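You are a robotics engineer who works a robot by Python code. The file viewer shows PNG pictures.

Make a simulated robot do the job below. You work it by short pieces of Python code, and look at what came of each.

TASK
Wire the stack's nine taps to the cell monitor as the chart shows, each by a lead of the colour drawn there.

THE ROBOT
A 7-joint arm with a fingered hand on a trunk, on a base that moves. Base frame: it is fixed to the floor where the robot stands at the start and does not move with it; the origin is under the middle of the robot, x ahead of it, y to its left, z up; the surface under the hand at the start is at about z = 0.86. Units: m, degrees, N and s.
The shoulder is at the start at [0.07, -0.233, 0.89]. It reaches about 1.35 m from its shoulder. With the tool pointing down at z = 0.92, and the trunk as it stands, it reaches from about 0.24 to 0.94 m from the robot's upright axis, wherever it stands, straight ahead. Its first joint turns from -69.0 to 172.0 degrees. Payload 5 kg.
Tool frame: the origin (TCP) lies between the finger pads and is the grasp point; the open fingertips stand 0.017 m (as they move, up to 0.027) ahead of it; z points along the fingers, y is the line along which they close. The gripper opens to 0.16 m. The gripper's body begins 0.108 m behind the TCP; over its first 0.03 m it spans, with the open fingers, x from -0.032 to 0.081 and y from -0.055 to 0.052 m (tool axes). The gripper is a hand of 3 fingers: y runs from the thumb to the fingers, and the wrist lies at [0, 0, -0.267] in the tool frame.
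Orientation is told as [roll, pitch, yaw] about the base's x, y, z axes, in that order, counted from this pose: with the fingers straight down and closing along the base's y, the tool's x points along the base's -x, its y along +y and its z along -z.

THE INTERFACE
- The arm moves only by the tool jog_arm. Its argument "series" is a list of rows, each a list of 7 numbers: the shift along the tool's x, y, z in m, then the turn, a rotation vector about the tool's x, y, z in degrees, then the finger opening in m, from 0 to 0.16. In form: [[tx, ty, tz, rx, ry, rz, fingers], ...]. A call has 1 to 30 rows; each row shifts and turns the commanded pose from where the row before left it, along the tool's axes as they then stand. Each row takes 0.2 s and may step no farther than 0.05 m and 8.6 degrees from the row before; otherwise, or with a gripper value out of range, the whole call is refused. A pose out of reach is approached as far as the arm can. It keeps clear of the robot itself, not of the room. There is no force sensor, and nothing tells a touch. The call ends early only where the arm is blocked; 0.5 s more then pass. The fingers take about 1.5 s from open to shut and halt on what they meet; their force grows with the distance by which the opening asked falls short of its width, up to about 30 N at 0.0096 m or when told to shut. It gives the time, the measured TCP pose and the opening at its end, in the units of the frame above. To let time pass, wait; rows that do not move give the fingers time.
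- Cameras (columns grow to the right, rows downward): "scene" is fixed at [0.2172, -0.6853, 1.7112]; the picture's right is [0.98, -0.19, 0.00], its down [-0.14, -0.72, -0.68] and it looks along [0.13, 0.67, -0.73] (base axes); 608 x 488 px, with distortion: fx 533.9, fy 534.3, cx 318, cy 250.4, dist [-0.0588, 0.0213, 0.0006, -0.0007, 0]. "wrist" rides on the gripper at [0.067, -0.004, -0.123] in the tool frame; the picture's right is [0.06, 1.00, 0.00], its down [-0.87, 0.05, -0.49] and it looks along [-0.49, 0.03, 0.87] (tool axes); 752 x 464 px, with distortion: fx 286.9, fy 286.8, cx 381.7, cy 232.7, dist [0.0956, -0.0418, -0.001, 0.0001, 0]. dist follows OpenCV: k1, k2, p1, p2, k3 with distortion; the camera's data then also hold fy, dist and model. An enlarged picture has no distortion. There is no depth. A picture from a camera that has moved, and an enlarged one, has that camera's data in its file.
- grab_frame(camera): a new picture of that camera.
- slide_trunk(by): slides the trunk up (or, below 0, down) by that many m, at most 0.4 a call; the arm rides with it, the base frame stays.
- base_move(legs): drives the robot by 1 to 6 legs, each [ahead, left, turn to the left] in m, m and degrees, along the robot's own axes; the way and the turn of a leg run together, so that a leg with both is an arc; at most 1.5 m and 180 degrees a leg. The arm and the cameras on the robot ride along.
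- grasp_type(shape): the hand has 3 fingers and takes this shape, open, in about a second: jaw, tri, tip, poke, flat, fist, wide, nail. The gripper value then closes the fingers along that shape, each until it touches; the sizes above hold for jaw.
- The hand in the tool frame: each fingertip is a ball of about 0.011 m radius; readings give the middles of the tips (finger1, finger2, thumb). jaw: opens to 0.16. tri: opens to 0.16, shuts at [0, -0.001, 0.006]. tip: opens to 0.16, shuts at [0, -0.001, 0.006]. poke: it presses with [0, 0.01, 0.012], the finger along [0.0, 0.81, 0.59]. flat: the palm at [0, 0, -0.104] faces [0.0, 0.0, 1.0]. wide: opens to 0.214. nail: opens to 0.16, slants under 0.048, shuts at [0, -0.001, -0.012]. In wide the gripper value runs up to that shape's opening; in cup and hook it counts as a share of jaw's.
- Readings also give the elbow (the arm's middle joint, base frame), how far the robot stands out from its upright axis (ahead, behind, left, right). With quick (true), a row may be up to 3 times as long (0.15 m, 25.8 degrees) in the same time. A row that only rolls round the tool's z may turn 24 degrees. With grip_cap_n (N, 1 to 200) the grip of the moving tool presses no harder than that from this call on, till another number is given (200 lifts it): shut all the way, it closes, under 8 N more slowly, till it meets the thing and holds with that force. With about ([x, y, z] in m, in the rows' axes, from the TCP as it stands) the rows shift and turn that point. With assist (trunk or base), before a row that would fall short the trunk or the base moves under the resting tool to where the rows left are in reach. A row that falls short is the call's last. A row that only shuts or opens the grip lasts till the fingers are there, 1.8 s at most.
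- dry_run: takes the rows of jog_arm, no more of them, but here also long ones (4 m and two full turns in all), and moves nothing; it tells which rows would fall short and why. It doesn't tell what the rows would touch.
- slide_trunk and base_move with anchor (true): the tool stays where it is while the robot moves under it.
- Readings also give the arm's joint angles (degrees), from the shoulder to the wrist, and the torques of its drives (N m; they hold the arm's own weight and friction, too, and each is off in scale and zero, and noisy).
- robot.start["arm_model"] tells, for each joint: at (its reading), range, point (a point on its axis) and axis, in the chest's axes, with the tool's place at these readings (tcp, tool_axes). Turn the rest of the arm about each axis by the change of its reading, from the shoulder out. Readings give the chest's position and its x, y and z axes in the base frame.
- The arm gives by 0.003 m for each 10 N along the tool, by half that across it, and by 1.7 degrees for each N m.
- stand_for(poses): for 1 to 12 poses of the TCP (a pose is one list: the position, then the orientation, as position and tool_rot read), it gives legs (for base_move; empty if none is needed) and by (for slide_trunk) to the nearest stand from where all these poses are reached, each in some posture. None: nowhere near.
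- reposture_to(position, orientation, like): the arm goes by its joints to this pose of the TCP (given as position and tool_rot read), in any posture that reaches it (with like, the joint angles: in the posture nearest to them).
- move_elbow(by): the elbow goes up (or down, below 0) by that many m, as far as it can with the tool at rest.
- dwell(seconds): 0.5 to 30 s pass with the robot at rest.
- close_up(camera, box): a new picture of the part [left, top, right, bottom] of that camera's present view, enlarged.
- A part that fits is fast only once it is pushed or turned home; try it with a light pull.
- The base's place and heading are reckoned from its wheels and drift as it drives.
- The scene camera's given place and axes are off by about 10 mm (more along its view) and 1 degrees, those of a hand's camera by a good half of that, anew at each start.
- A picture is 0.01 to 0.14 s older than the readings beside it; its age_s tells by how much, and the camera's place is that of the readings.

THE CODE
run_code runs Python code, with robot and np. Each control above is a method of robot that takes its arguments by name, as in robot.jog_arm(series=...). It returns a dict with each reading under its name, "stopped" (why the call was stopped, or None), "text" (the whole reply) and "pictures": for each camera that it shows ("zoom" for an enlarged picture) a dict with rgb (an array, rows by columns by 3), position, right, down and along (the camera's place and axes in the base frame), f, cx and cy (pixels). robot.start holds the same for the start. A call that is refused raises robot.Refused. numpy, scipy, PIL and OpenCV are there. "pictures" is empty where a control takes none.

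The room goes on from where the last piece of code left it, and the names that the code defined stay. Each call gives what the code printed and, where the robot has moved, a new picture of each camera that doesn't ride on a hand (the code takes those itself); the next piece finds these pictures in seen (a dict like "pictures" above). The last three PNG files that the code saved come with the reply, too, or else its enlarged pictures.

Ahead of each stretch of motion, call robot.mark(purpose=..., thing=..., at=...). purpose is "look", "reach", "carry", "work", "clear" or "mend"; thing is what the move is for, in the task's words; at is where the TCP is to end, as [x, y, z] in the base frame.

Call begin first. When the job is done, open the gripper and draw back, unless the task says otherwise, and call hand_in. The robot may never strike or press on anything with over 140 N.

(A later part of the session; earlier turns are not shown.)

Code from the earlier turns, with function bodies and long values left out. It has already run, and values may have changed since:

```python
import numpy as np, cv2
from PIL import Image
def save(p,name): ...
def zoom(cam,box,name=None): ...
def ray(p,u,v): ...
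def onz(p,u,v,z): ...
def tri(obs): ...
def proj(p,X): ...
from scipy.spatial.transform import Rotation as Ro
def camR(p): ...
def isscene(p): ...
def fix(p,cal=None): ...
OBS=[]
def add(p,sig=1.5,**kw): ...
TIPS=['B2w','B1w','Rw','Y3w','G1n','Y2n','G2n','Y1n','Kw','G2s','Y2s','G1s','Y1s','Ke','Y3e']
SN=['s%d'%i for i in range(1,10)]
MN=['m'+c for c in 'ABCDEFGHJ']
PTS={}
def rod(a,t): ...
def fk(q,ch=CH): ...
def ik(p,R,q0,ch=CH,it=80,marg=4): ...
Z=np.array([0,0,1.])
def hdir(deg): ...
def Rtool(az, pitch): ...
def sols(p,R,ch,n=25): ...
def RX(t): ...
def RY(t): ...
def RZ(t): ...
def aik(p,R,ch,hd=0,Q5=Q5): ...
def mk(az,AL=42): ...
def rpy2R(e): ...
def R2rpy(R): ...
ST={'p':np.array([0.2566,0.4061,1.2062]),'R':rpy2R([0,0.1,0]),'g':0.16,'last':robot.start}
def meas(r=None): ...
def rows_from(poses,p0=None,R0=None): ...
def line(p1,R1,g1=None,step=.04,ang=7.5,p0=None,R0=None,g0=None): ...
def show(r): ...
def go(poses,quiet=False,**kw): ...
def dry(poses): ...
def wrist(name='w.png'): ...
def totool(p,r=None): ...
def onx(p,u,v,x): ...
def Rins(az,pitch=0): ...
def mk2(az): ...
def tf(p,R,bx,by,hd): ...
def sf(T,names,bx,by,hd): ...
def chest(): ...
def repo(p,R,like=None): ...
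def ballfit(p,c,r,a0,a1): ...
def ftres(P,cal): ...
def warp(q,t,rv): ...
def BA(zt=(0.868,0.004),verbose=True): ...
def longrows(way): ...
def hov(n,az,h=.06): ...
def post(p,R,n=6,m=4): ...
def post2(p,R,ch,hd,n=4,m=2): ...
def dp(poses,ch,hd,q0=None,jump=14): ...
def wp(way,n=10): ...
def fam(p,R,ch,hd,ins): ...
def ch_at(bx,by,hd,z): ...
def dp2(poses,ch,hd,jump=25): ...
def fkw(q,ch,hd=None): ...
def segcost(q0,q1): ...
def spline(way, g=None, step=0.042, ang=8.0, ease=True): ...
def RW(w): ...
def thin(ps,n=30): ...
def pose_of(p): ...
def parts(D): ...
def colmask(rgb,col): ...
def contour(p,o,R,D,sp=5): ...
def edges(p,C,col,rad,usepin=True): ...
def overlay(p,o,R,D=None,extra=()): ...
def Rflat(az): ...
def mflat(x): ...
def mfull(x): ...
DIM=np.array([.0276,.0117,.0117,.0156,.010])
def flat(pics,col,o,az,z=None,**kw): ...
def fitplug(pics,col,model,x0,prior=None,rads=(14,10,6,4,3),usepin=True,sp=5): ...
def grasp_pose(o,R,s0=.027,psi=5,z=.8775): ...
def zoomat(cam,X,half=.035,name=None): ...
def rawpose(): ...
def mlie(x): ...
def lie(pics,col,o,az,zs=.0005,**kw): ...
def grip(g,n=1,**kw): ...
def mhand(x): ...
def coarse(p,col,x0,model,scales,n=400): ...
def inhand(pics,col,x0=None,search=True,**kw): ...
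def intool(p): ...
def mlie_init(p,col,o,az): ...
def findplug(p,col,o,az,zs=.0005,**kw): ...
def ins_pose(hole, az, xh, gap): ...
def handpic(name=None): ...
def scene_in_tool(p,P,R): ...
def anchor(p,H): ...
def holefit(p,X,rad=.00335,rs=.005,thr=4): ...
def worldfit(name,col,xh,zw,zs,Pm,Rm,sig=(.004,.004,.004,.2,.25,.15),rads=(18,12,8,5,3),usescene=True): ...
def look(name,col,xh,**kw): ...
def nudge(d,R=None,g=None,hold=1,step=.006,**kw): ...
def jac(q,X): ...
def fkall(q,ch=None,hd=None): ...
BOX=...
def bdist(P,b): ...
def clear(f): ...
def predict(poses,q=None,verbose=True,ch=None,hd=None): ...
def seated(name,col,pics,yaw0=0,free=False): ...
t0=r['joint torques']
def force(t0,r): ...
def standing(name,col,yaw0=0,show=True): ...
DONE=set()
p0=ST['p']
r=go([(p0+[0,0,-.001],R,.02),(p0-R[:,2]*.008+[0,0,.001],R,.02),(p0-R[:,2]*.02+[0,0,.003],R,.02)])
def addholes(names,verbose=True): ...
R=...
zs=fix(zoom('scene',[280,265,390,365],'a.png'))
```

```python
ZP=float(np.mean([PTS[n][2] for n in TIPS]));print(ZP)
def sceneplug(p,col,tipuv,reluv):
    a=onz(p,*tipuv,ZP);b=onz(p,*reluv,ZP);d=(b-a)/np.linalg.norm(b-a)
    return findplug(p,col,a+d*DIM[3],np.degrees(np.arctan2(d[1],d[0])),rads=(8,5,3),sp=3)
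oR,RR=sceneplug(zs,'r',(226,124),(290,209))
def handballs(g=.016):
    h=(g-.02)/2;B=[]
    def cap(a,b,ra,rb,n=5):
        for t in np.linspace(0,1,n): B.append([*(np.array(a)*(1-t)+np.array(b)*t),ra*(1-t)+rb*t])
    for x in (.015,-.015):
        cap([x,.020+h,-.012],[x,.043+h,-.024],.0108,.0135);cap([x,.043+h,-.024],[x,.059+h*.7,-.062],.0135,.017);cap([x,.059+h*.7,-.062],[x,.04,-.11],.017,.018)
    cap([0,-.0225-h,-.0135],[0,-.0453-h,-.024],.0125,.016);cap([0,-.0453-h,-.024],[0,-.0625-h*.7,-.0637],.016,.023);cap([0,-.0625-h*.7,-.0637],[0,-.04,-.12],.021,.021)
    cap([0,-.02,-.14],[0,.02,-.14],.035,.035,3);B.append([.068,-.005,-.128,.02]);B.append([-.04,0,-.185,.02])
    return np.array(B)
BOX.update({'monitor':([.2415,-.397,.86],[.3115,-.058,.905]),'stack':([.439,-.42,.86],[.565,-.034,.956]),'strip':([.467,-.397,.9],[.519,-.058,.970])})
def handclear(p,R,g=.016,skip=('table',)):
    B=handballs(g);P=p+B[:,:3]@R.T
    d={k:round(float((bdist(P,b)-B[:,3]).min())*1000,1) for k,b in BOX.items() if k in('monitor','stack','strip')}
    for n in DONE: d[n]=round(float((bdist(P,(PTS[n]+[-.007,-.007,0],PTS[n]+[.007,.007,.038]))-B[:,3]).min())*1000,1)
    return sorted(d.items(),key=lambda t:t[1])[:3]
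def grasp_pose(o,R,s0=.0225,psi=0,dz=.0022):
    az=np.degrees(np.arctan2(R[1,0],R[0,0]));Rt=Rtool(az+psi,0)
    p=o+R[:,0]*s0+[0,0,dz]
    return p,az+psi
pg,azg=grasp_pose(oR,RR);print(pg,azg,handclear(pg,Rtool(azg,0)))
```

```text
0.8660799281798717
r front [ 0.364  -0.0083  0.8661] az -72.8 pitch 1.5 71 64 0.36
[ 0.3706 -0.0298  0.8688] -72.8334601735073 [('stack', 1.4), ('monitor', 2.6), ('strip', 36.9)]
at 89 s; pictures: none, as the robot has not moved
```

```python
robot.mark(purpose='reach',thing='red lead, second plug',at=[float(v) for v in pg])
r=robot.slide_trunk(by=0.095);ST['last']=r;ST['p'],ST['R']=meas(r);show(r)
zoom('scene',[330,290,540,470],'a.png')
```

```text
t 91.2 pos [ 0.4905 -0.3701  1.0956] err mm [0. 0. 0.] rot err [0. 0. 0.] open 0.0203 stopped None
  q [-39.9, 35.9, 15.2, 117.5, 45.8, -22.3, 119.4] elbow [-0.2154, -0.5001, 1.1678] trunk [-0.923, 0.017] tips [[0.0159, 0.0205, -0.012], [-0.0145, 0.021, -0.0122], [0.0007, -0.0217, -0.0126]]
at 91 s; pictures: scene, a.png
```

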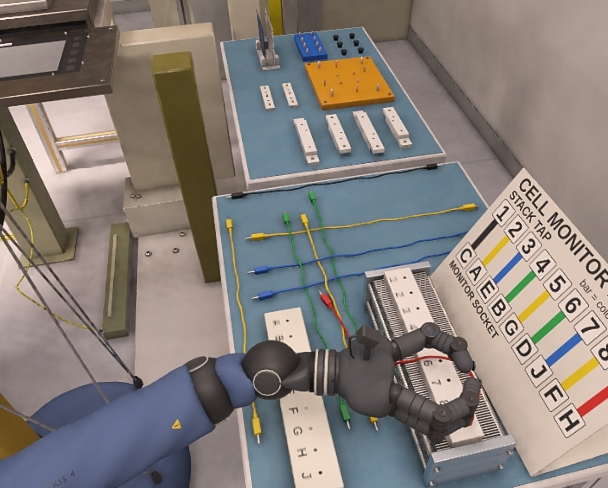

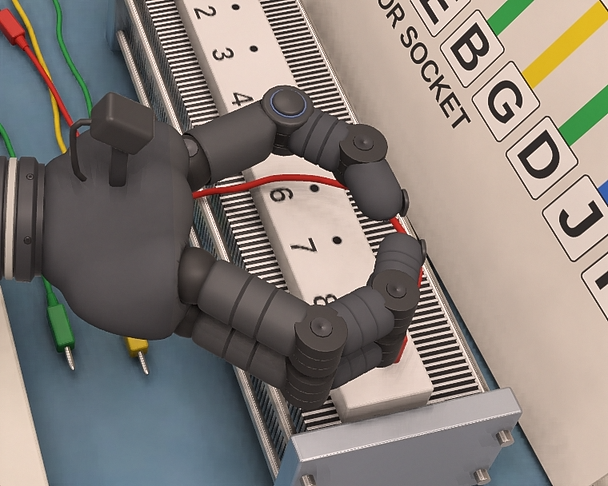

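```python
addholes(SN)
x,y,h=r['robot x, y, heading'];th=np.radians(62-h);m=np.radians(h)+th/2
w_=np.array([-.46-x,.15-y]);c,s=np.cos(m),np.sin(m);a=np.array([[c,s],[-s,c]])@w_/(np.sin(th/2)/(th/2));print(a,np.degrees(th))
r=robot.base_move(legs=[[float(a[0]),float(a[1]),float(np.degrees(th))]]);ST['last']=r;ST['p'],ST['R']=meas(r);print(r['text'])
HD=r['robot x, y, heading'][2];w7=wrist()
```

```text
added 3
[-0.0501  0.1429] 32.7
time: 93.3
position: [0.4737, 0.2139, 1.095]
tool_rot: [86.8, 87.6, -75.4]
opening: 0.0202
shape: nail
fingertips: [[0.0159, 0.0205, -0.012], [-0.0145, 0.021, -0.0122], [0.0007, -0.0217, -0.0126]]
joint angles: [-39.9, 35.9, 15.3, 117.4, 45.8, -22.3, 119.4]
joint torques: [-6.37, 22.53, 11.8, 13.52, 1.93, 1.25, -0.01]
elbow: [-0.0466, -0.2852, 1.1661]
trunk travel left (down, up): [-0.924, 0.016]
robot x, y, heading: [-0.4644, 0.1537, 62.3]
stands out: [0.525, 0.28, 0.28, 0.835]
chest position: [-0.4551, 0.1464, 1.534]
chest axes: [[0.464, 0.8858, -0.0003], [-0.8858, 0.464, 0.0061], [0.0055, -0.0026, 1.0]]
at 93 s; pictures: scene, w.png
```

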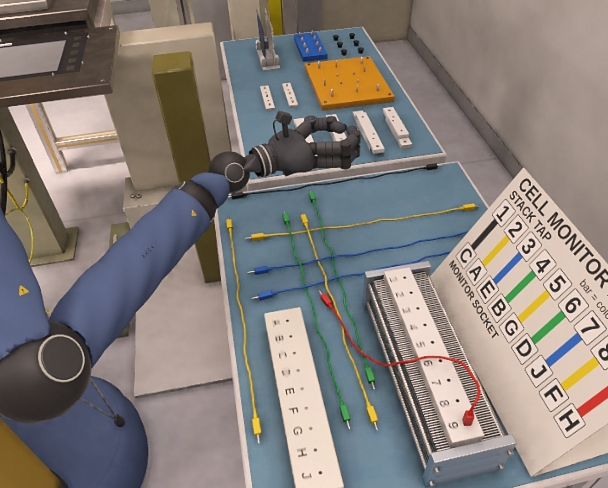

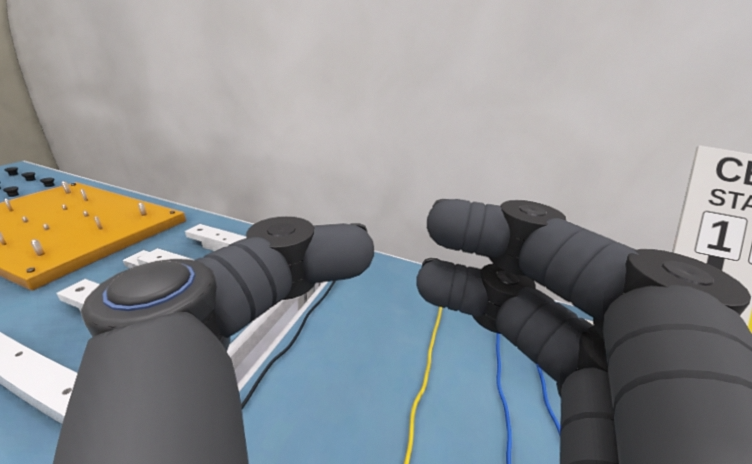

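```python
def leftsols(p,R,m=8):
    a=aik(np.array(p,float),R,chest(),HD);return a[(a[:,2]>20)&(a[:,1]<100)&(a[:,10]>m)]
def jpath(q0,q1):
    F=[fkall(q0+(q1-q0)*t) for t in np.linspace(0,1,13)];X=np.array([f['X'] for f in F])
    d=X[-1]-X[0];t=np.clip((X-X[0])@d/(d@d),0,1);dev=np.linalg.norm(X-X[0]-t[:,None]*d,axis=1).max()
    return round(dev,3),round(min(X[0,2],X[-1,2])-X[:,2].min(),3),min(clear(f) for f in F),X
q0=np.array(r['joint angles'])
for h in (.98,1.05):
  a=leftsols([*pg[:2],h],Rtool(azg,0))
  for row in a[::max(1,len(a)//7)]: print(h,np.round(row[:7]).astype(int),np.round(row[7:10],2),round(row[10]),jpath(q0,row[:7])[:3])
for way in ([[*ST['p'],18,90],[.45,.05,1.08,-40,80],[.39,-.02,1.02,-70,35],[*pg[:2],.96,azg,0]],[[*ST['p'],18,90],[.42,.05,1.05,-30,45],[*pg[:2],.96,azg,0]]):
    ps=spline(way);print(len(ps),dry(thin(ps)).split('\n')[0]);predict(ps)
```

```text
0.98 [161  61 119 112  -6   5 -32] [ 0.28 -0.05  1.76] 9 (np.float64(0.977), np.float64(0.0), (125, 'cam'))
0.98 [148  57 122 112   4   5 -28] [0.29 0.01 1.76] 22 (np.float64(0.938), np.float64(0.0), (142, 'stack'))
0.98 [137  53 124 112  14   5 -24] [0.3  0.08 1.75] 23 (np.float64(0.899), np.float64(0.0), (142, 'stack'))
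0.98 [127  49 124 112  24   4 -20] [0.31 0.15 1.73] 23 (np.float64(0.858), np.float64(0.0), (142, 'stack'))
0.98 [118  45 123 111  34   2 -16] [0.31 0.21 1.69] 24 (np.float64(0.817), np.float64(0.0), (142, 'stack'))
0.98 [109  41 122 111  44  -1 -12] [0.31 0.26 1.65] 25 (np.float64(0.774), np.float64(0.0), (142, 'stack'))
0.98 [100  37 119 110  54  -4  -8] [0.3  0.31 1.59] 28 (np.float64(0.729), np.float64(0.0), (142, 'stack'))
0.98 [ 91  33 116 109  64  -7  -5] [0.29 0.34 1.53] 20 (np.float64(0.684), np.float64(0.0), (142, 'stack'))
0.98 [ 83  30 112 108  74 -12  -2] [0.27 0.37 1.46] 10 (np.float64(0.637), np.float64(0.0), (142, 'stack'))
1.05 [161  53 115 116  -2   9 -30] [ 0.25 -0.02  1.82] 9 (np.float64(0.886), np.float64(0.0), (144, 'table'))
1.05 [151  50 117 116   8   9 -27] [0.27 0.05 1.82] 19 (np.float64(0.852), np.float64(0.0), (144, 'table'))
1.05 [141  47 117 116  18   8 -23] [0.28 0.11 1.8 ] 28 (np.float64(0.816), np.float64(0.0), (144, 'table'))
1.05 [132  43 117 115  28   7 -20] [0.29 0.17 1.78] 29 (np.float64(0.78), np.float64(0.0), (144, 'table'))
1.05 [123  40 115 115  38   5 -16] [0.29 0.23 1.74] 29 (np.float64(0.743), np.float64(0.0), (144, 'table'))
1.05 [114  37 114 114  48   3 -13] [0.29 0.28 1.69] 30 (np.float64(0.705), np.float64(0.0), (144, 'table'))
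1.05 [105  34 111 114  58   0 -10] [0.29 0.32 1.64] 26 (np.float64(0.667), np.float64(0.0), (144, 'table'))
1.05 [ 96  31 108 113  68  -3  -8] [0.28 0.35 1.57] 16 (np.float64(0.628), np.float64(0.0), (144, 'table'))
20 every row is in reach
pred q [ 74.  27. 111. 106.  81. -17.   1.] E [0.25 0.37 1.39] P5 [ 0.397 -0.021  1.317] end (123, 'stack') worst (123, 'stack')
17 every row is in reach
pred q [ 74.  27. 110. 106.  82. -17.   1.] E [0.25 0.37 1.39] P5 [ 0.397 -0.021  1.317] end (123, 'stack') worst (123, 'stack')
at 93 s; pictures: scene
```

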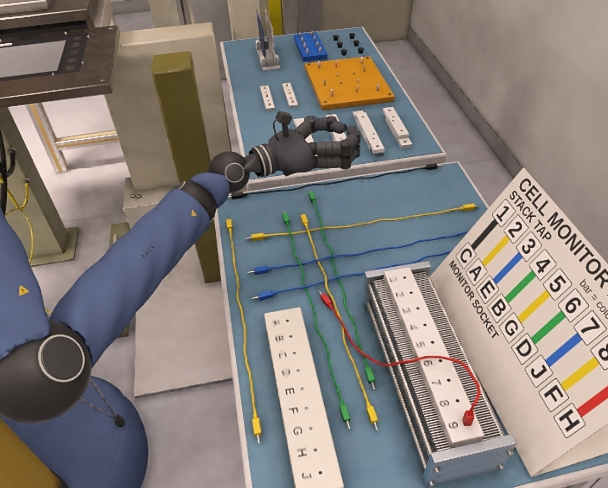

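```python
az0=np.degrees(np.arctan2(ST['R'][1,2],ST['R'][0,2]))
ps=spline([[*ST['p'],az0,88,4,.02],[.45,.05,1.08,-40,78,2,.02],[.385,-.02,1.01,-70,30,0,.018],[*pg[:2],.925,azg,0,0,.016]])
print(dry(thin(ps)).split('\n')[0])
r=go(ps);print(clear(fkall(np.array(r['joint angles']))))
w8=wrist();W8=fix(w8)
print([(n,np.round(proj(W8,PTS[n])[0])) for n in ('s1','s2','s3','mA','mB','mC')])
```

```text
every row is in reach
Traceback (most recent call last):
  File "code95", line 5, in <module>
    r=go(ps);print(clear(fkall(np.array(r['joint angles']))))
  File "code18", line 24, in go
    r=robot.jog_arm(series=rows_from(ps),**kw)
Refused: row 1 steps farther than a row can; nothing moved
at 93 s; pictures: scene
```

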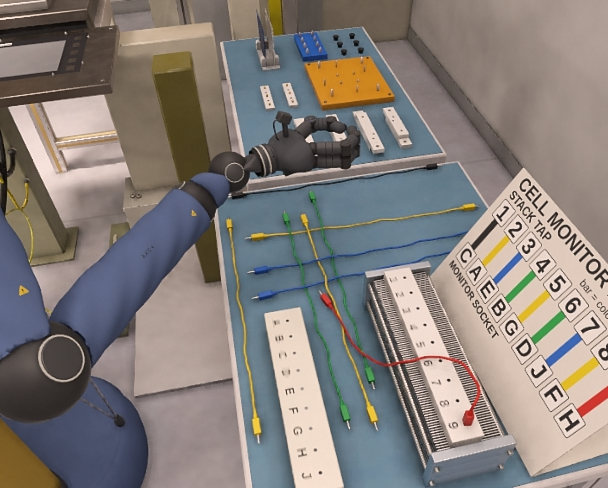

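```python
def cur(azref=None):
    R=ST['R'];pitch=np.degrees(np.arccos(np.clip(-R[2,2],-1,1)))
    if pitch>15: az=np.degrees(np.arctan2(R[1,2],R[0,2]))
    else:
        az=np.degrees(np.arctan2(R[1,0],R[0,0]));pitch=np.degrees(np.arcsin(R[2,0]))
    roll=np.degrees(Ro.from_matrix(Rtool(az,pitch).T@R).as_rotvec()[2])
    if azref is not None: az=azref+(az-azref+180)%360-180
    return [*ST['p'],az,pitch,roll,ST['g']]
ST['g']=.02;print(cur())
ps=spline([cur(),[.45,.05,1.08,-40,78,0,.02],[.385,-.02,1.01,-70,30,0,.018],[*pg[:2],.925,azg,0,0,.016]])
print(dry(thin(ps)).split('\n')[0])
r=go(ps);print(clear(fkall(np.array(r['joint angles']))))
w8=wrist();W8=fix(w8)
print([(n,np.round(proj(W8,PTS[n])[0])) for n in ('s1','s2','s3','mA','mB','mC')])
```

```text
[np.float64(0.4737), np.float64(0.2139), np.float64(1.095), np.float64(17.79719888212185), np.float64(89.86606744029031), np.float64(-2.3962621996133615), 0.02]
every row is in reach
t 98.3 pos [ 0.3705 -0.0305  0.9302] err mm [-0.1 -0.7  5.2] rot err [-0.2 -0.4 -0.1] open 0.0163 stopped None
  q [68.5, 26.1, 110.6, 104.1, 84.0, -21.8, 2.7] elbow [0.2298, 0.3741, 1.3426] trunk [-0.924, 0.016] tips [[0.0153, 0.0173, -0.0115], [-0.0151, 0.0193, -0.012], [-0.0003, -0.0207, -0.013]]
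(101, 'stack')
[('s1', array([66., 37.])), ('s2', array([1926., 1852.])), ('s3', array([56238., 91738.])), ('mA', array([602., 186.])), ('mB', array([661., 111.])), ('mC', array([727.,  20.]))]
at 98 s; pictures: scene, w.png
```

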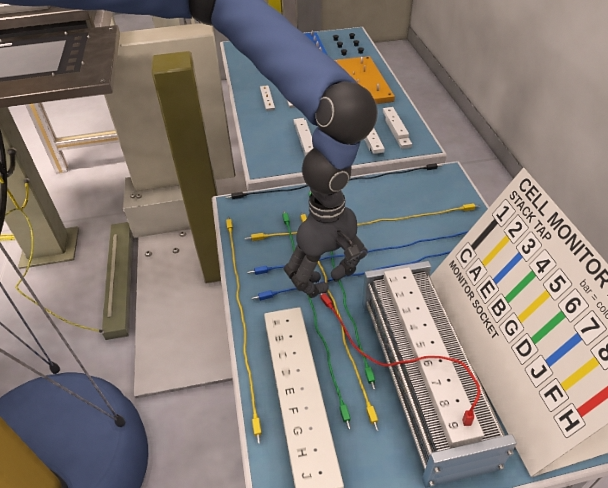

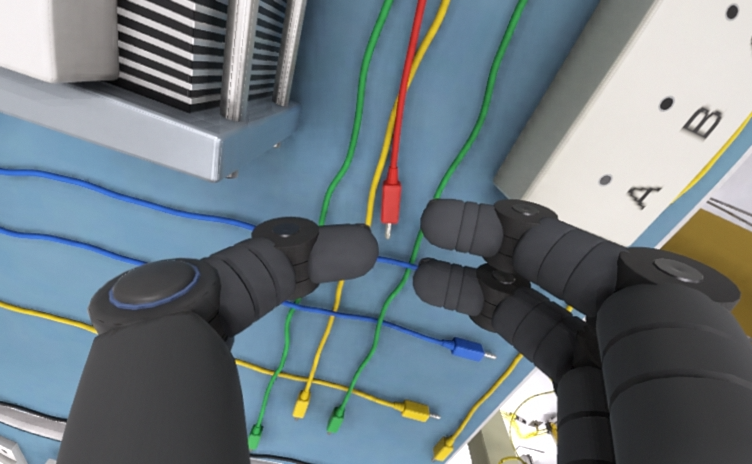

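```python
OLD={id(o[1]) for o in OBS if not isscene(o[1])}
def addholes(names,verbose=True,rs=.006):
    got=[]
    w=robot.grab_frame(camera='wrist')['pictures']['wrist'];W=fix(w)
    for nm in names:
        v=PTS[nm]-W['position']
        if nm in DONE or v@W['along']<.55*np.linalg.norm(v): continue
        u=proj(W,PTS[nm])[0]
        if not(5<u[0]<747 and 5<u[1]<459): continue
        c=np.clip(u,[63,39],[752-63,464-39]);z=zoom('wrist',[int(c[0]-62),int(c[1]-38),int(c[0]+62),int(c[1]+38)]);h=holefit(fix(z),PTS[nm],rs=rs)
        if h is not None and h[1]>.85: add(z,2,**{nm:tuple(h[0])});got.append((nm,np.round((onz(fix(z),*h[0],PTS[nm][2])-PTS[nm])[:2]*1000,1).tolist()))
    if verbose: print('added',got)
addholes(MN,rs=.009)
zK=zoom('wrist',[380,320,530,464],'a.png')
zL=zoom('scene',[215,180,335,310],'b.png')
print(proj(fix(zK),np.array([PTS[n] for n in ('B2w','Y3w','Y1n')])),proj(fix(zL),np.array([PTS[n] for n in ('B2w','Y3w','Y1n')])))
```

```text
added [('mA', [0.6, -2.9]), ('mB', [0.3, -3.2]), ('mC', [0.3, -3.3])]
[[657.8584 -51.0575]
 [324.7012 320.1687]
 [298.895  453.2331]] [[217.1849 442.0482]
 [191.4927 218.9075]
 [130.441  136.9004]]
at 98 s; pictures: a.png, b.png
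```

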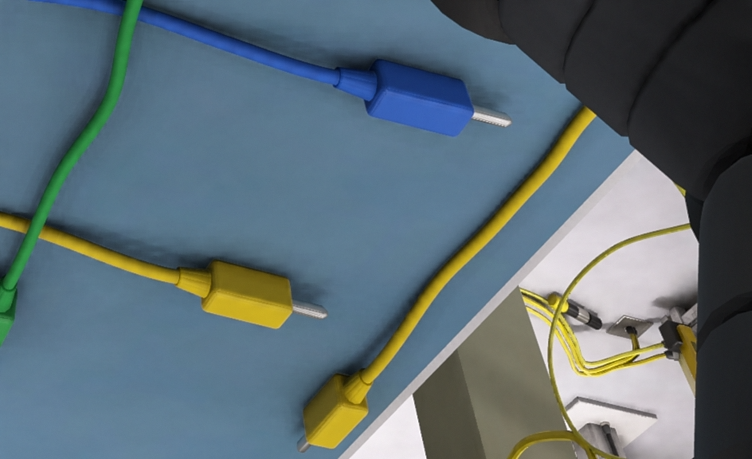

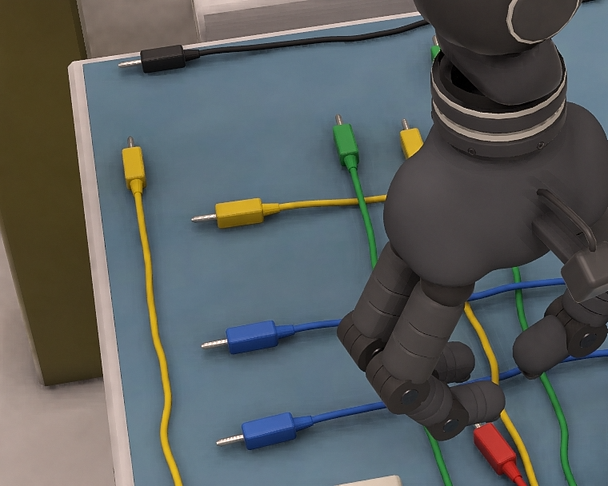

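```python
add(zK,2,B1w=(511,123),Y3w=(327,315),Y1n=(301,451))
sd=BA(zt=(.866,.01));ZP=float(np.mean([PTS[n][2] for n in TIPS]));print(ZP,PTS['s9'],PTS['s1'],PTS['mJ'],PTS['mA'])
def setboxes():
    d=(PTS['mA']+PTS['s1'])/2-np.array([.39105,-.0833,.93755])
    for k,b in {'monitor':([.2415,-.397,.86],[.3115,-.058,.905]),'stack':([.439,-.42,.86],[.565,-.034,.956]),'strip':([.467,-.397,.9],[.519,-.058,.970])}.items(): BOX[k]=(np.array(b[0])+d,np.array(b[1])+d)
setboxes()
zs=fix(zoom('scene',[280,265,390,365]));oR,RR=sceneplug(zs,'r',(226,124),(290,209))
z=zoomat('wrist',oR+RR[:,0]*.012,.035);o2,R2=findplug(z,'r',oR,-73,zs=.001)
Image.fromarray(overlay(z,o2,R2)).save('a.png')
pg,azg=grasp_pose(o2,R2);print(pg,azg,rawpose()[0])
for psi in (-8,-4,0,4,8): print(psi,handclear(pg,Rtool(azg+psi,0),.015))
W8=fix(w8);print('plate corner',onz(W8,218,140,.956),onz(W8,218,181,.956),'monitor corner',onz(W8,524,198,.905))
```

```text
cost 19.281862614020334 388 drift [ 1.1707 -3.2769] 0.02189406581525677
scene [ 4.6907 -0.0093  9.1773] [0.9912 0.0692 1.1824] sd [2.5453 1.7832 1.5763] [0.088  0.149  0.1411]
wrist [-6.5188 -3.9685  4.8761] [ 0.3328 -0.2952  0.0167] sd [0.4289 0.3776 1.2434] [0.0908 0.0939 0.0911]
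stops [[-0.06, 0.17, 0.2, 0.15, -0.03, 0.01], [0.18, -0.1, -0.11, -0.05, -0.02, -0.03], [-0.07, 0.29, 0.2, 0.05, -0.02, 0.04], [-0.0, -0.0, -0.03, 0.02, -0.01, 0.0], [-0.03, -0.12, 0.64, -0.04, -0.01, -0.02], [-0.1, -0.15, -0.92, -0.07, 0.07, 0.02], [0.09, -0.07, -0.14, -0.05, -0.01, -0.02]]
0.8666558761364465 [ 0.5017 -0.3746  0.9705] [ 0.5021 -0.0865  0.9705] [ 0.2815 -0.3745  0.9057] [ 0.282  -0.0862  0.9057]
r front [ 0.365  -0.0112  0.8666] az -73.1 pitch 1.2 63 58 0.28
r front [ 0.365  -0.0114  0.8664] az -72.8 pitch 0.9 140 128 0.33
[ 0.3717 -0.0329  0.869 ] -72.77483314548749 [ 0.3701 -0.0322  0.9291]
-8 [('stack', -6.8), ('monitor', 0.5), ('strip', 29.5)]
-4 [('stack', -2.7), ('monitor', 1.3), ('strip', 33.2)]
0 [('stack', 1.4), ('monitor', 2.8), ('strip', 37.0)]
4 [('monitor', 4.8), ('stack', 5.7), ('strip', 41.0)]
8 [('monitor', 7.0), ('stack', 9.9), ('strip', 45.1)]
plate corner [ 0.4397 -0.0587  0.956 ] [ 0.4387 -0.0456  0.956 ] monitor corner [ 0.3119 -0.0651  0.905 ]
at 98 s; pictures: a.png
```

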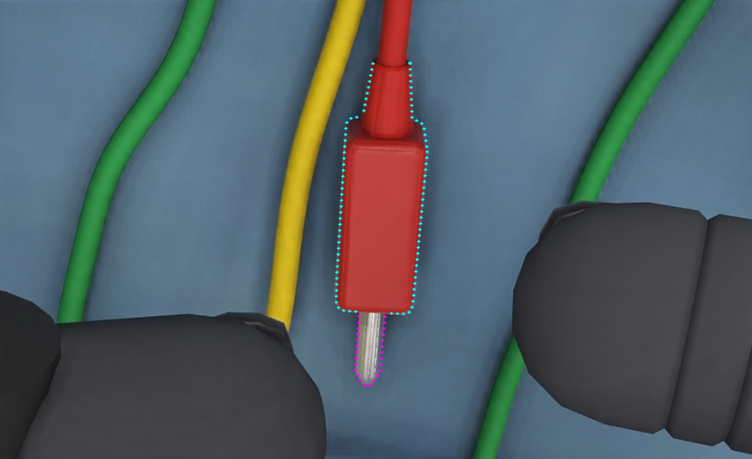

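```python
TG=np.array([-.0225,0,.0022])
def under(col,zexp,save_=True):
    zt=handpic2();x=inhand([zt],col,np.array([TG[0],0,zexp,0,0,0]))
    if save_: Image.fromarray(overlay(zt,*mhand(x))).save('a.png')
    return x
def handpic2(): return intool(fix(zoom('wrist',[312,185,462,305])))
def corr(x,psi=0.):
    o,R,_=mhand(x);c=o+R[:,0]*(-TG[0])
    return np.array([c[0],c[1],(o+R[:,0]*.014)[2]-TG[2]]),np.degrees(x[5])-psi
def step_to(x,frac=1.,psi=0.,g=None):
    d,yaw=corr(x,psi);d[2]*=frac
    R=ST['R']@Ro.from_rotvec([0,0,np.radians(yaw if abs(yaw)>1.2 else 0)]).as_matrix()
    return go(line(ST['p']+ST['R']@d,R,g,step=.007),quiet=True)
Pm,Rm=rawpose()
r=go(spline([cur(),[*(ST['p']+pg+[0,0,.0085]-Pm),azg,0,0,.015]],step=.025))
x=under('r',.0105);print(rawpose()[0],corr(x))
r=step_to(x);x=under('r',.0025);print(rawpose()[0],corr(x));show(r)
zoomat('scene',ST['p']+[0,0,.03],.07,'b.png');
```

```text
t 99.4 pos [ 0.3712 -0.0323  0.8759] err mm [-1.  -1.8  2.6] rot err [-0.1 -0.3 -0.1] open 0.0166 stopped None
  q [72.7, 29.3, 119.8, 101.0, 71.6, -19.2, 4.0] elbow [0.2518, 0.3607, 1.3752] trunk [-0.924, 0.016] tips [[0.0153, 0.0173, -0.0115], [-0.0151, 0.0193, -0.012], [-0.0002, -0.0196, -0.0144]]
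r in hand front [-23.4  -0.2  10.5] tip [-39.   -0.2  10.5] rot [-0.9  0.3  0.1] 135 126 0.3 sd [0.49 0.06 0.67] [0.7 0.9 0.1]
[ 0.3716 -0.0321  0.8747] (array([-0.0009, -0.0002,  0.0082]), np.float64(0.06348791186760615))
r in hand front [-23.2   0.2   2.8] tip [-38.8   0.1   2.8] rot [-1.4  0.   0.2] 139 128 0.34 sd [0.47 0.06 0.6 ] [0.7 0.8 0.1]
[ 0.3712 -0.0307  0.8686] (array([-0.0007,  0.0003,  0.0006]), np.float64(0.1829158493790879))
t 100.1 pos [ 0.3708 -0.0311  0.8685] err mm [-1.3 -1.6  3.4] rot err [-0.2  0.  -0. ] open 0.0164 stopped None
  q [72.2, 29.2, 120.4, 100.3, 71.1, -19.3, 4.7] elbow [0.2524, 0.3577, 1.3686] trunk [-0.924, 0.016] tips [[0.0153, 0.0173, -0.0115], [-0.0151, 0.0193, -0.012], [-0.0002, -0.0196, -0.0144]]
at 100 s; pictures: scene, a.png, b.png
```

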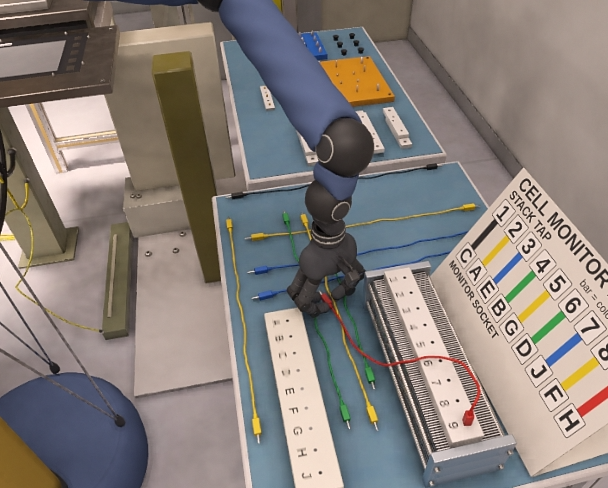

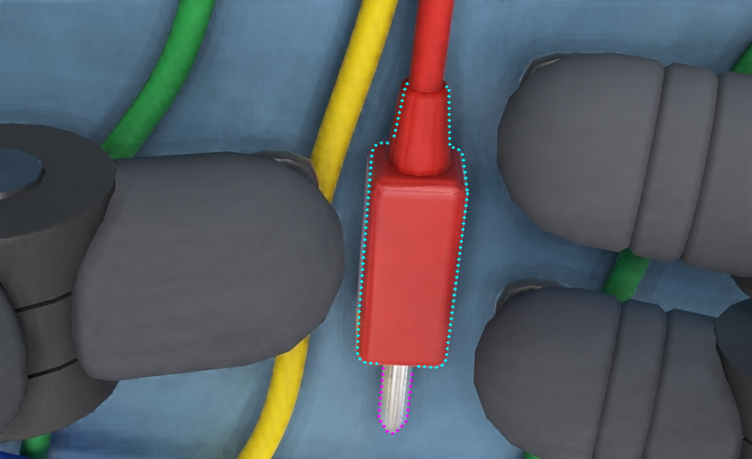

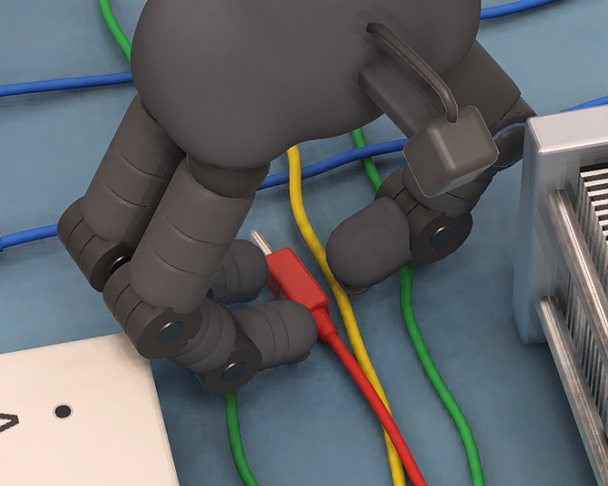

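```python
r=go([(ST['p']+ST['R']@[-.0005,0,.0008],ST['R'],.013)],quiet=True)
r=grip(0.,grip_cap_n=9)
x=inhand([handpic2()],'r',x,search=False)
robot.mark(purpose='carry',thing='red lead',at=[0.28,-0.338,0.94])
r=go(line(ST['p']+[0,0,.024],ST['R'],0.,step=.008))
zt=handpic2();xh=inhand([zt],'r',x,search=False);Image.fromarray(overlay(zt,*mhand(xh))).save('a.png')
zoomat('scene',ST['p'],.03,'b.png');
```

```text
t 102.7 pos [ 0.3707 -0.0301  0.8677] err mm [-1.2 -1.   3.4] rot err [-0.2 -0.3 -0.1] open 0.0028 stopped None
  q [72.2, 29.0, 120.5, 100.4, 70.9, -19.5, 4.9] elbow [0.2502, 0.3602, 1.3693] trunk [-0.924, 0.016] tips [[0.015, 0.0073, -0.0135], [-0.0147, 0.0125, -0.0118], [-0.0002, -0.0146, -0.0131]]
r in hand front [-21.2  -1.    1.7] tip [-36.8  -1.3   1.5] rot [ 0.4 -0.6  1.2] 79 73 0.37 sd [0.52 0.07 0.68] [1.5 0.8 0.2]
t 103.7 pos [ 0.3697 -0.0297  0.893 ] err mm [-2.2 -0.6  4.7] rot err [-0.2 -0.4 -0.1] open 0.0015 stopped None
  q [75.1, 29.6, 119.2, 102.6, 71.0, -17.8, 2.7] elbow [0.2555, 0.3622, 1.3947] trunk [-0.924, 0.016] tips [[0.0149, 0.006, -0.014], [-0.0141, 0.0138, -0.0109], [-0.0001, -0.0121, -0.0133]]
r in hand front [-21.   -0.3   2. ] tip [-36.6  -0.8   2.2] rot [2.9 0.5 1.7] 69 64 0.31 sd [0.56 0.08 0.72] [1.3 0.9 0.2]
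at 104 s; pictures: scene, a.png, b.png
```

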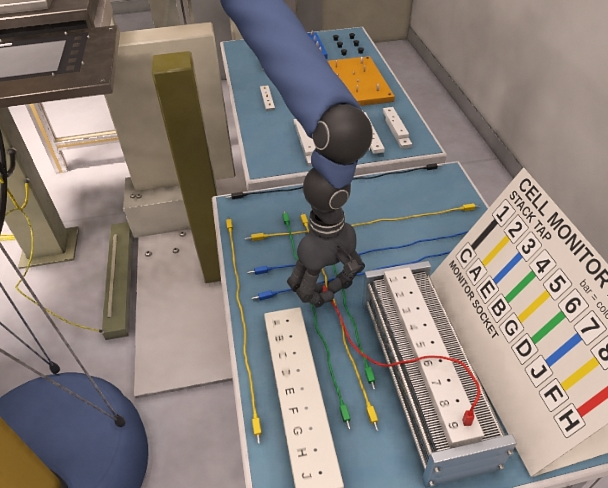

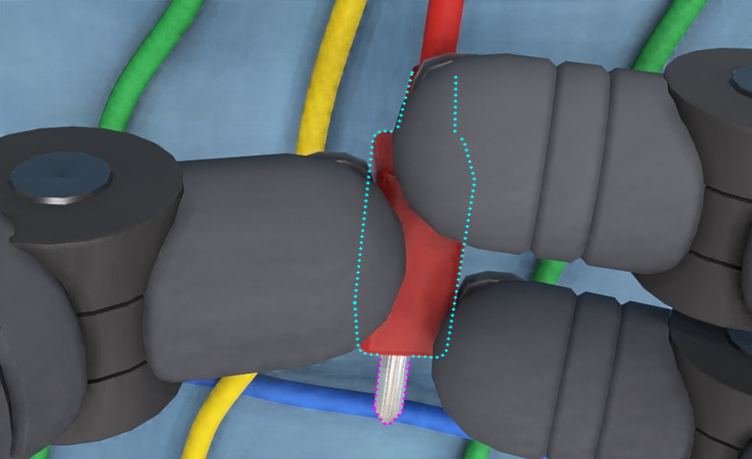

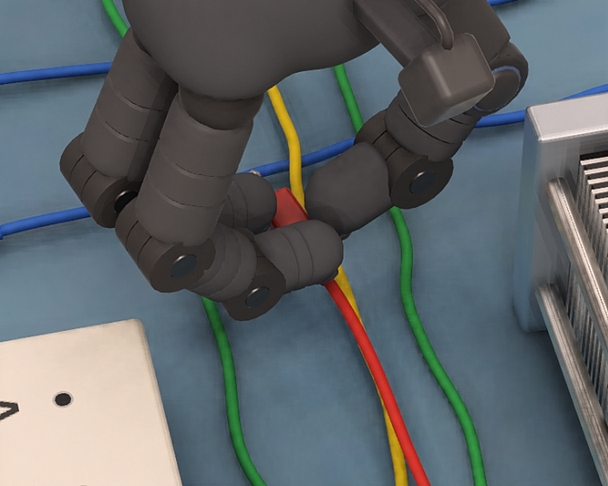

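```python
def par(p,R,azref):
    s=dict(ST);ST['p'],ST['R']=p,R;c=cur(azref);ST.update(s);return c
ph,Rh=ins_pose(PTS['mH'],170,xh,.014);e=par(ph,Rh,0);print(np.round(e,3))
way=[cur(),[.365,-.05,.99,-70,8,0,0],[.33,-.16,1.14,-55,45,0,0],[.25,-.34,1.17,-30,80,0,0],[.235,-.385,1.07,-14,90,e[5],0],[ph[0]-.004,ph[1]-.006,ph[2]+.025,*e[3:]],e]
ps=spline(way);print(len(ps),dry(thin(ps)).split('\n')[0]);predict(ps+[(ph-[0,0,.025],Rh)])
print([round(np.linalg.norm(p+R[:,0]*.017-PTS['s9']-[0,0,.038]),2) for p,R,g in ps])
```

```text
[  0.28   -0.338   0.956 -10.007  89.523  -1.755   0.   ]
20 every row is in reach
pred q [ -9. -13. 112.  98. -40.   8.  98.] E [-0.34  0.06  0.99] P5 [-0.074 -0.273  0.947] end (37, 'table') worst (37, 'table')
[np.float64(0.36), np.float64(0.34), np.float64(0.33), np.float64(0.32), np.float64(0.31), np.float64(0.31), np.float64(0.3), np.float64(0.3), np.float64(0.29), np.float64(0.29), np.float64(0.29), np.float64(0.3), np.float64(0.31), np.float64(0.3), np.float64(0.29), np.float64(0.28), np.float64(0.26), np.float64(0.24), np.float64(0.23), np.float64(0.23)]
at 104 s; pictures: scene
```

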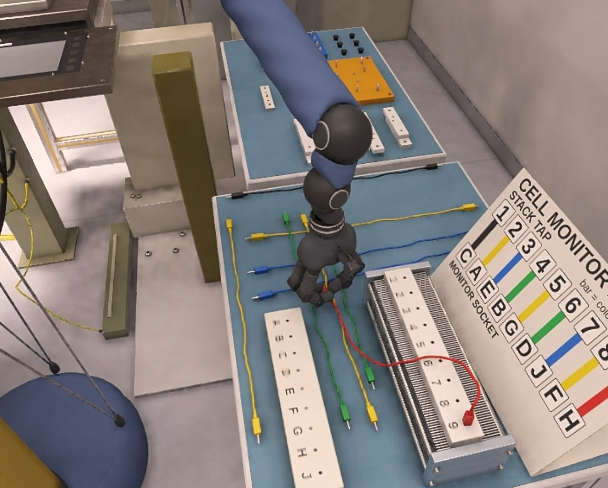

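```python
robot.mark(purpose="carry",thing="red lead, second plug to socket H",at=[float(v) for v in ph])
r=go(ps)
print(r['stopped'])
res=look('mH','r',xh);print(res)
```

```text
t 109.7 pos [ 0.2793 -0.3385  0.96  ] err mm [-0.4 -0.7  3.6] rot err [-0.1 -0.1 -0.2] open 0.0009 stopped None
  q [-0.6, -8.3, 124.2, 100.6, -51.2, 1.3, 94.4] elbow [-0.2828, 0.1009, 0.9738] trunk [-0.924, 0.016] tips [[0.0149, 0.006, -0.014], [-0.0145, 0.0115, -0.011], [-0.0001, -0.0121, -0.0133]]
None
hand [-22.7  -0.    1.8] [-7.5 -2.  -0. ] (wrist only [-21.3  -0.1   0.2] [-8.6 -0.9  0. ] ) 51 33 0.77 anchor [ 0.9 -1.7  1.3] sd [0.2 0.1 0.3]
tip-hole mm [-2.  -2.9 16.2] front-hole [-1.3 -2.6 31.8] lean deg [2.6 1.2] tcp [ 0.2786 -0.34    0.9602]
(array([-0.0227, -0.    ,  0.0018, -0.1301, -0.0354, -0.0004]), array([-0.002 , -0.0029,  0.0162]), array([0.045 , 0.0217, 0.9988]))
at 110 s; pictures: scene, a.png, b.png
```

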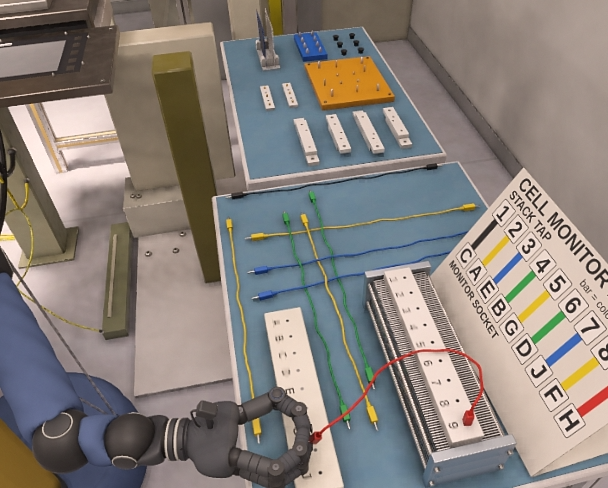

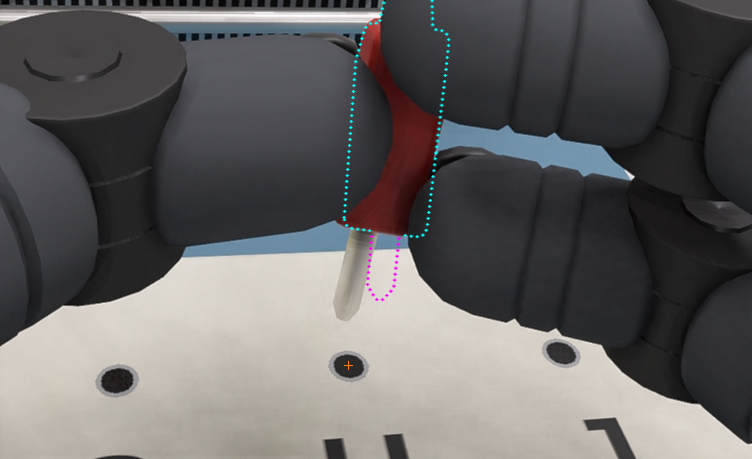

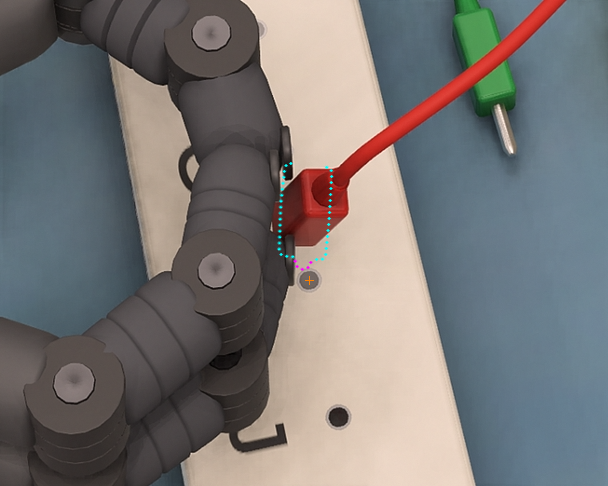

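```python
zw=handpic();Pm,Rm=rawpose();zs=zoomat('scene',PTS['mH']+[0,0,.03],.04)
Image.fromarray(zw['rgb']).save('c.png')
for x0 in [np.array([-.021,-.002,0,0,-.4,.1]),np.array([-.021,-.002,-.002,.3,-.4,.15]),np.array([-.021,-.002,-.002,-.3,-.4,.15])]:
    res=worldfit('mH','r',x0,zw,zs,Pm,Rm,sig=(.01,.01,.01,.6,.6,.4))
```

```text
hand [-21.6  -3.1  -1.2] [  5.2 -17.9  10.6] (wrist only [-21.9  -3.1  -1. ] [  5.4 -18.7  10.8] ) 106 98 0.35 anchor [ 0.9 -1.7  1.3] sd [0.2 0.  0.2]
tip-hole mm [-8.2  4.  18.1] front-hole [-3.7  1.  32.7] lean deg [ 16.5 -11. ] tcp [ 0.2786 -0.34    0.9602]
hand [-21.6  -3.1  -1.2] [  5.2 -17.8  10.6] (wrist only [-21.7  -3.1  -1.1] [  4.9 -18.5  10.7] ) 106 102 0.31 anchor [ 0.9 -1.7  1.3] sd [0.2 0.  0.2]
tip-hole mm [-8.3  4.  18.1] front-hole [-3.8  1.  32.7] lean deg [ 16.5 -10.9] tcp [ 0.2786 -0.34    0.9602]
hand [-21.   -3.   -1.6] [-21.6 -21.5   6.7] (wrist only [-20.7  -3.   -2.1] [-21.3 -21.7   6.7] ) 95 77 0.43 anchor [ 0.9 -1.7  1.3] sd [0.2 0.1 0.2]
tip-hole mm [-8.9  4.2 18.8] front-hole [-4.1  1.  33.3] lean deg [ 17.6 -12. ] tcp [ 0.2786 -0.34    0.9602]
at 110 s; pictures: c.png, a.png, b.png
```

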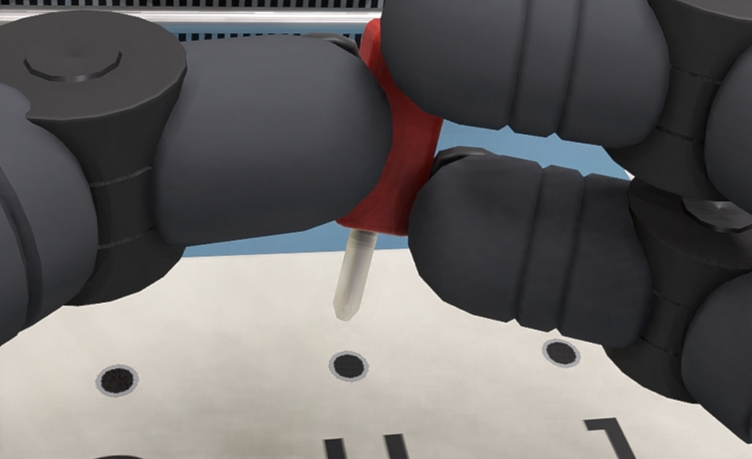

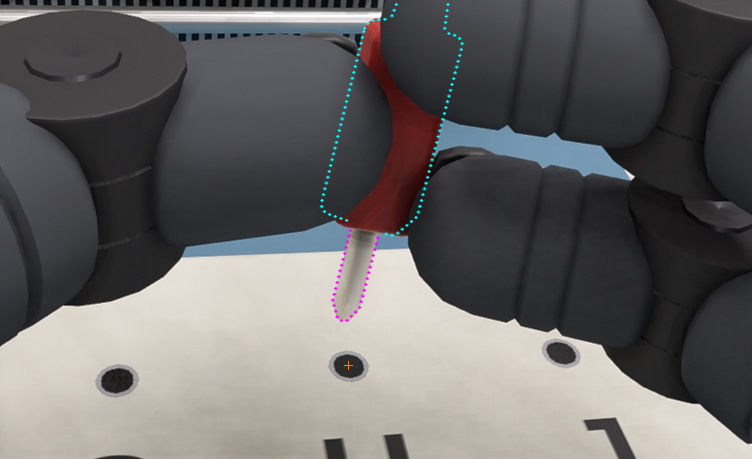

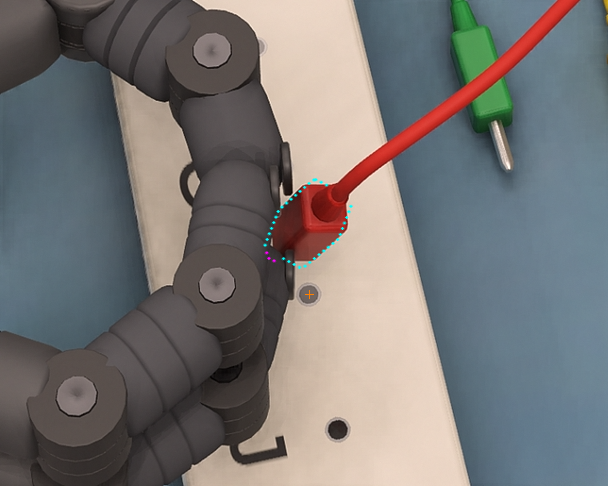

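```python
xh,d,ax=worldfit('mH','r',np.array([-.0216,-.0031,-.0012,.09,-.31,.185]),zw,zs,Pm,Rm,sig=(.01,.01,.01,.2,.6,.4))
def tipPose(hole,Rt,xh,gap):
    o,R,_=mhand(xh);tip=o-R[:,0]*DIM[3]
    return np.array(hole)+Z*gap-Rt@tip,Rt
for pit in (0,-4,-8,-12,-16):
  for roll in (0,-5,-10,5,10):
    Rt=Rins(170,pit)@Ro.from_rotvec([0,0,np.radians(roll)]).as_matrix()
    a=Rt@mhand(xh)[1][:,0]
    if roll>0: continue
    p,_=tipPose(PTS['mH'],Rt,xh,-.007)
    print(pit,roll,'lean',np.round(np.degrees(a[:2]),1),np.round(np.degrees(np.arccos(a[2])),1),handclear(p,Rt,.001)[:1])
print(cur(-10))
```

```text
hand [-21.6  -3.1  -1.2] [  5.3 -17.7  10.6] (wrist only [-21.9  -3.1  -0.9] [  5.4 -18.6  10.7] ) 106 103 0.38 anchor [ 0.9 -1.7  1.3] sd [0.2 0.  0.3]
tip-hole mm [-8.2  4.  18.1] front-hole [-3.7  1.  32.7] lean deg [ 16.4 -10.9] tcp [ 0.2786 -0.34    0.9602]
0 0 lean [ 15.9 -12.5] 20.6 [('monitor', 0.0)]
0 -5 lean [16.7 -7.8] 18.8 [('monitor', 3.3)]
0 -10 lean [17.5 -3.2] 18.1 [('monitor', -1.3)]
-4 0 lean [ 12.2 -11.8] 17.2 [('monitor', -1.9)]
-4 -5 lean [12.9 -7.2] 15.0 [('monitor', 0.3)]
-4 -10 lean [13.8 -2.5] 14.1 [('monitor', -4.2)]
-8 0 lean [  8.4 -11.1] 14.1 [('monitor', -4.0)]
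-8 -5 lean [ 9.1 -6.5] 11.3 [('monitor', -2.5)]
-8 -10 lean [ 9.9 -1.8] 10.1 [('monitor', -6.9)]
-12 0 lean [  4.5 -10.5] 11.5 [('monitor', -6.1)]
-12 -5 lean [ 5.2 -5.8] 7.8 [('monitor', -5.7)]
-12 -10 lean [ 6.  -1.1] 6.1 [('monitor', -10.1)]
-16 0 lean [ 0.7 -9.8] 9.9 [('monitor', -8.3)]
-16 -5 lean [ 1.3 -5.1] 5.3 [('monitor', -8.5)]
-16 -10 lean [ 2.1 -0.4] 2.1 [('monitor', -12.9)]
[np.float64(0.2797366417126805), np.float64(-0.33775590532305805), np.float64(0.9563659806860837), np.float64(-10.007311623241321), np.float64(89.52260718360628), np.float64(-1.7549069230166212), np.float64(0.0)]
at 110 s; pictures: a.png, b.png
```

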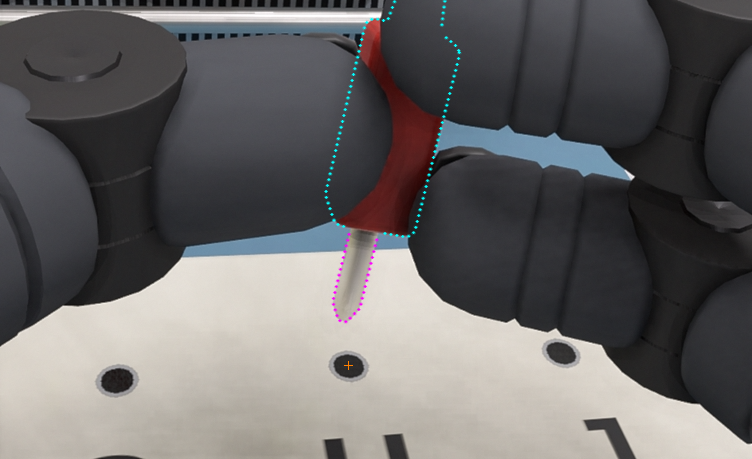

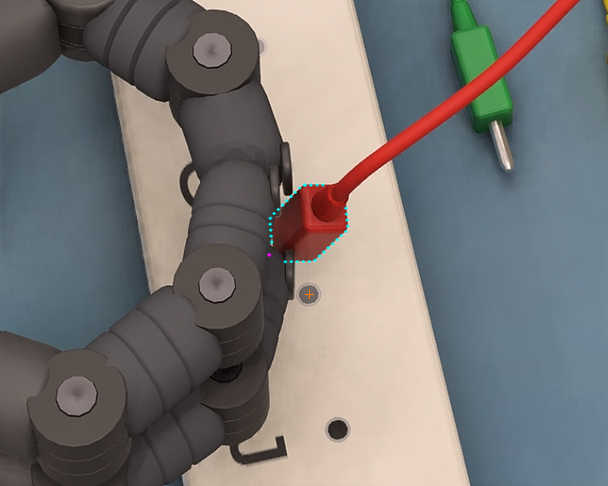

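```python
def tipof(xh):
    o,R,_=mhand(xh);return o-R[:,0]*DIM[3]
def movetip(xh,d,R=None,step=.008,ang=4,hold=1,**kw):
    t=tipof(xh);R=ST['R'] if R is None else R;T0=ST['p']+ST['R']@t;R0=ST['R']
    rv=Ro.from_matrix(R0.T@R).as_rotvec();n=int(max(1,np.ceil(np.linalg.norm(d)/step),np.ceil(np.degrees(np.linalg.norm(rv))/ang)))
    ps=[]
    for s in np.arange(1,n+1)/n:
        Rr=R0@Ro.from_rotvec(rv*s).as_matrix();ps.append((T0+np.array(d)*s-Rr@t,Rr,ST['g']))
    return go(ps+[ps[-1]]*hold,**kw)
Rt=Rins(170,-5)@Ro.from_rotvec([0,0,np.radians(-5)]).as_matrix()
r=movetip(xh,-d+[0,0,.003],Rt)
xh,d,ax=look('mH','r',xh,sig=(.004,.004,.004,.15,.3,.2))
```

```text
t 110.7 pos [ 0.2848 -0.3389  0.9461] err mm [-0.1  0.2  4.2] rot err [-0.1 -0.2  0. ] open 0.0009 stopped None
  q [-0.8, -7.5, 123.5, 95.1, -50.7, 9.5, 87.4] elbow [-0.2749, 0.0975, 0.9713] trunk [-0.924, 0.016] tips [[0.0149, 0.006, -0.014], [-0.0145, 0.0115, -0.011], [-0.0001, -0.0121, -0.0133]]
hand [-21.4  -3.1  -1.4] [  4.4 -17.8  10.5] (wrist only [-21.9  -3.1  -1. ] [  5.6 -19.2  11. ] ) 103 95 0.47 anchor [ 0.2 -2.2  1. ] sd [0.2 0.1 0.2]
tip-hole mm [1.2 0.1 2.7] front-hole [ 4.3 -1.8 17.8] lean deg [11.6 -7.1] tcp [ 0.285  -0.3414  0.9452]
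at 111 s; pictures: scene, a.png, b.png
```

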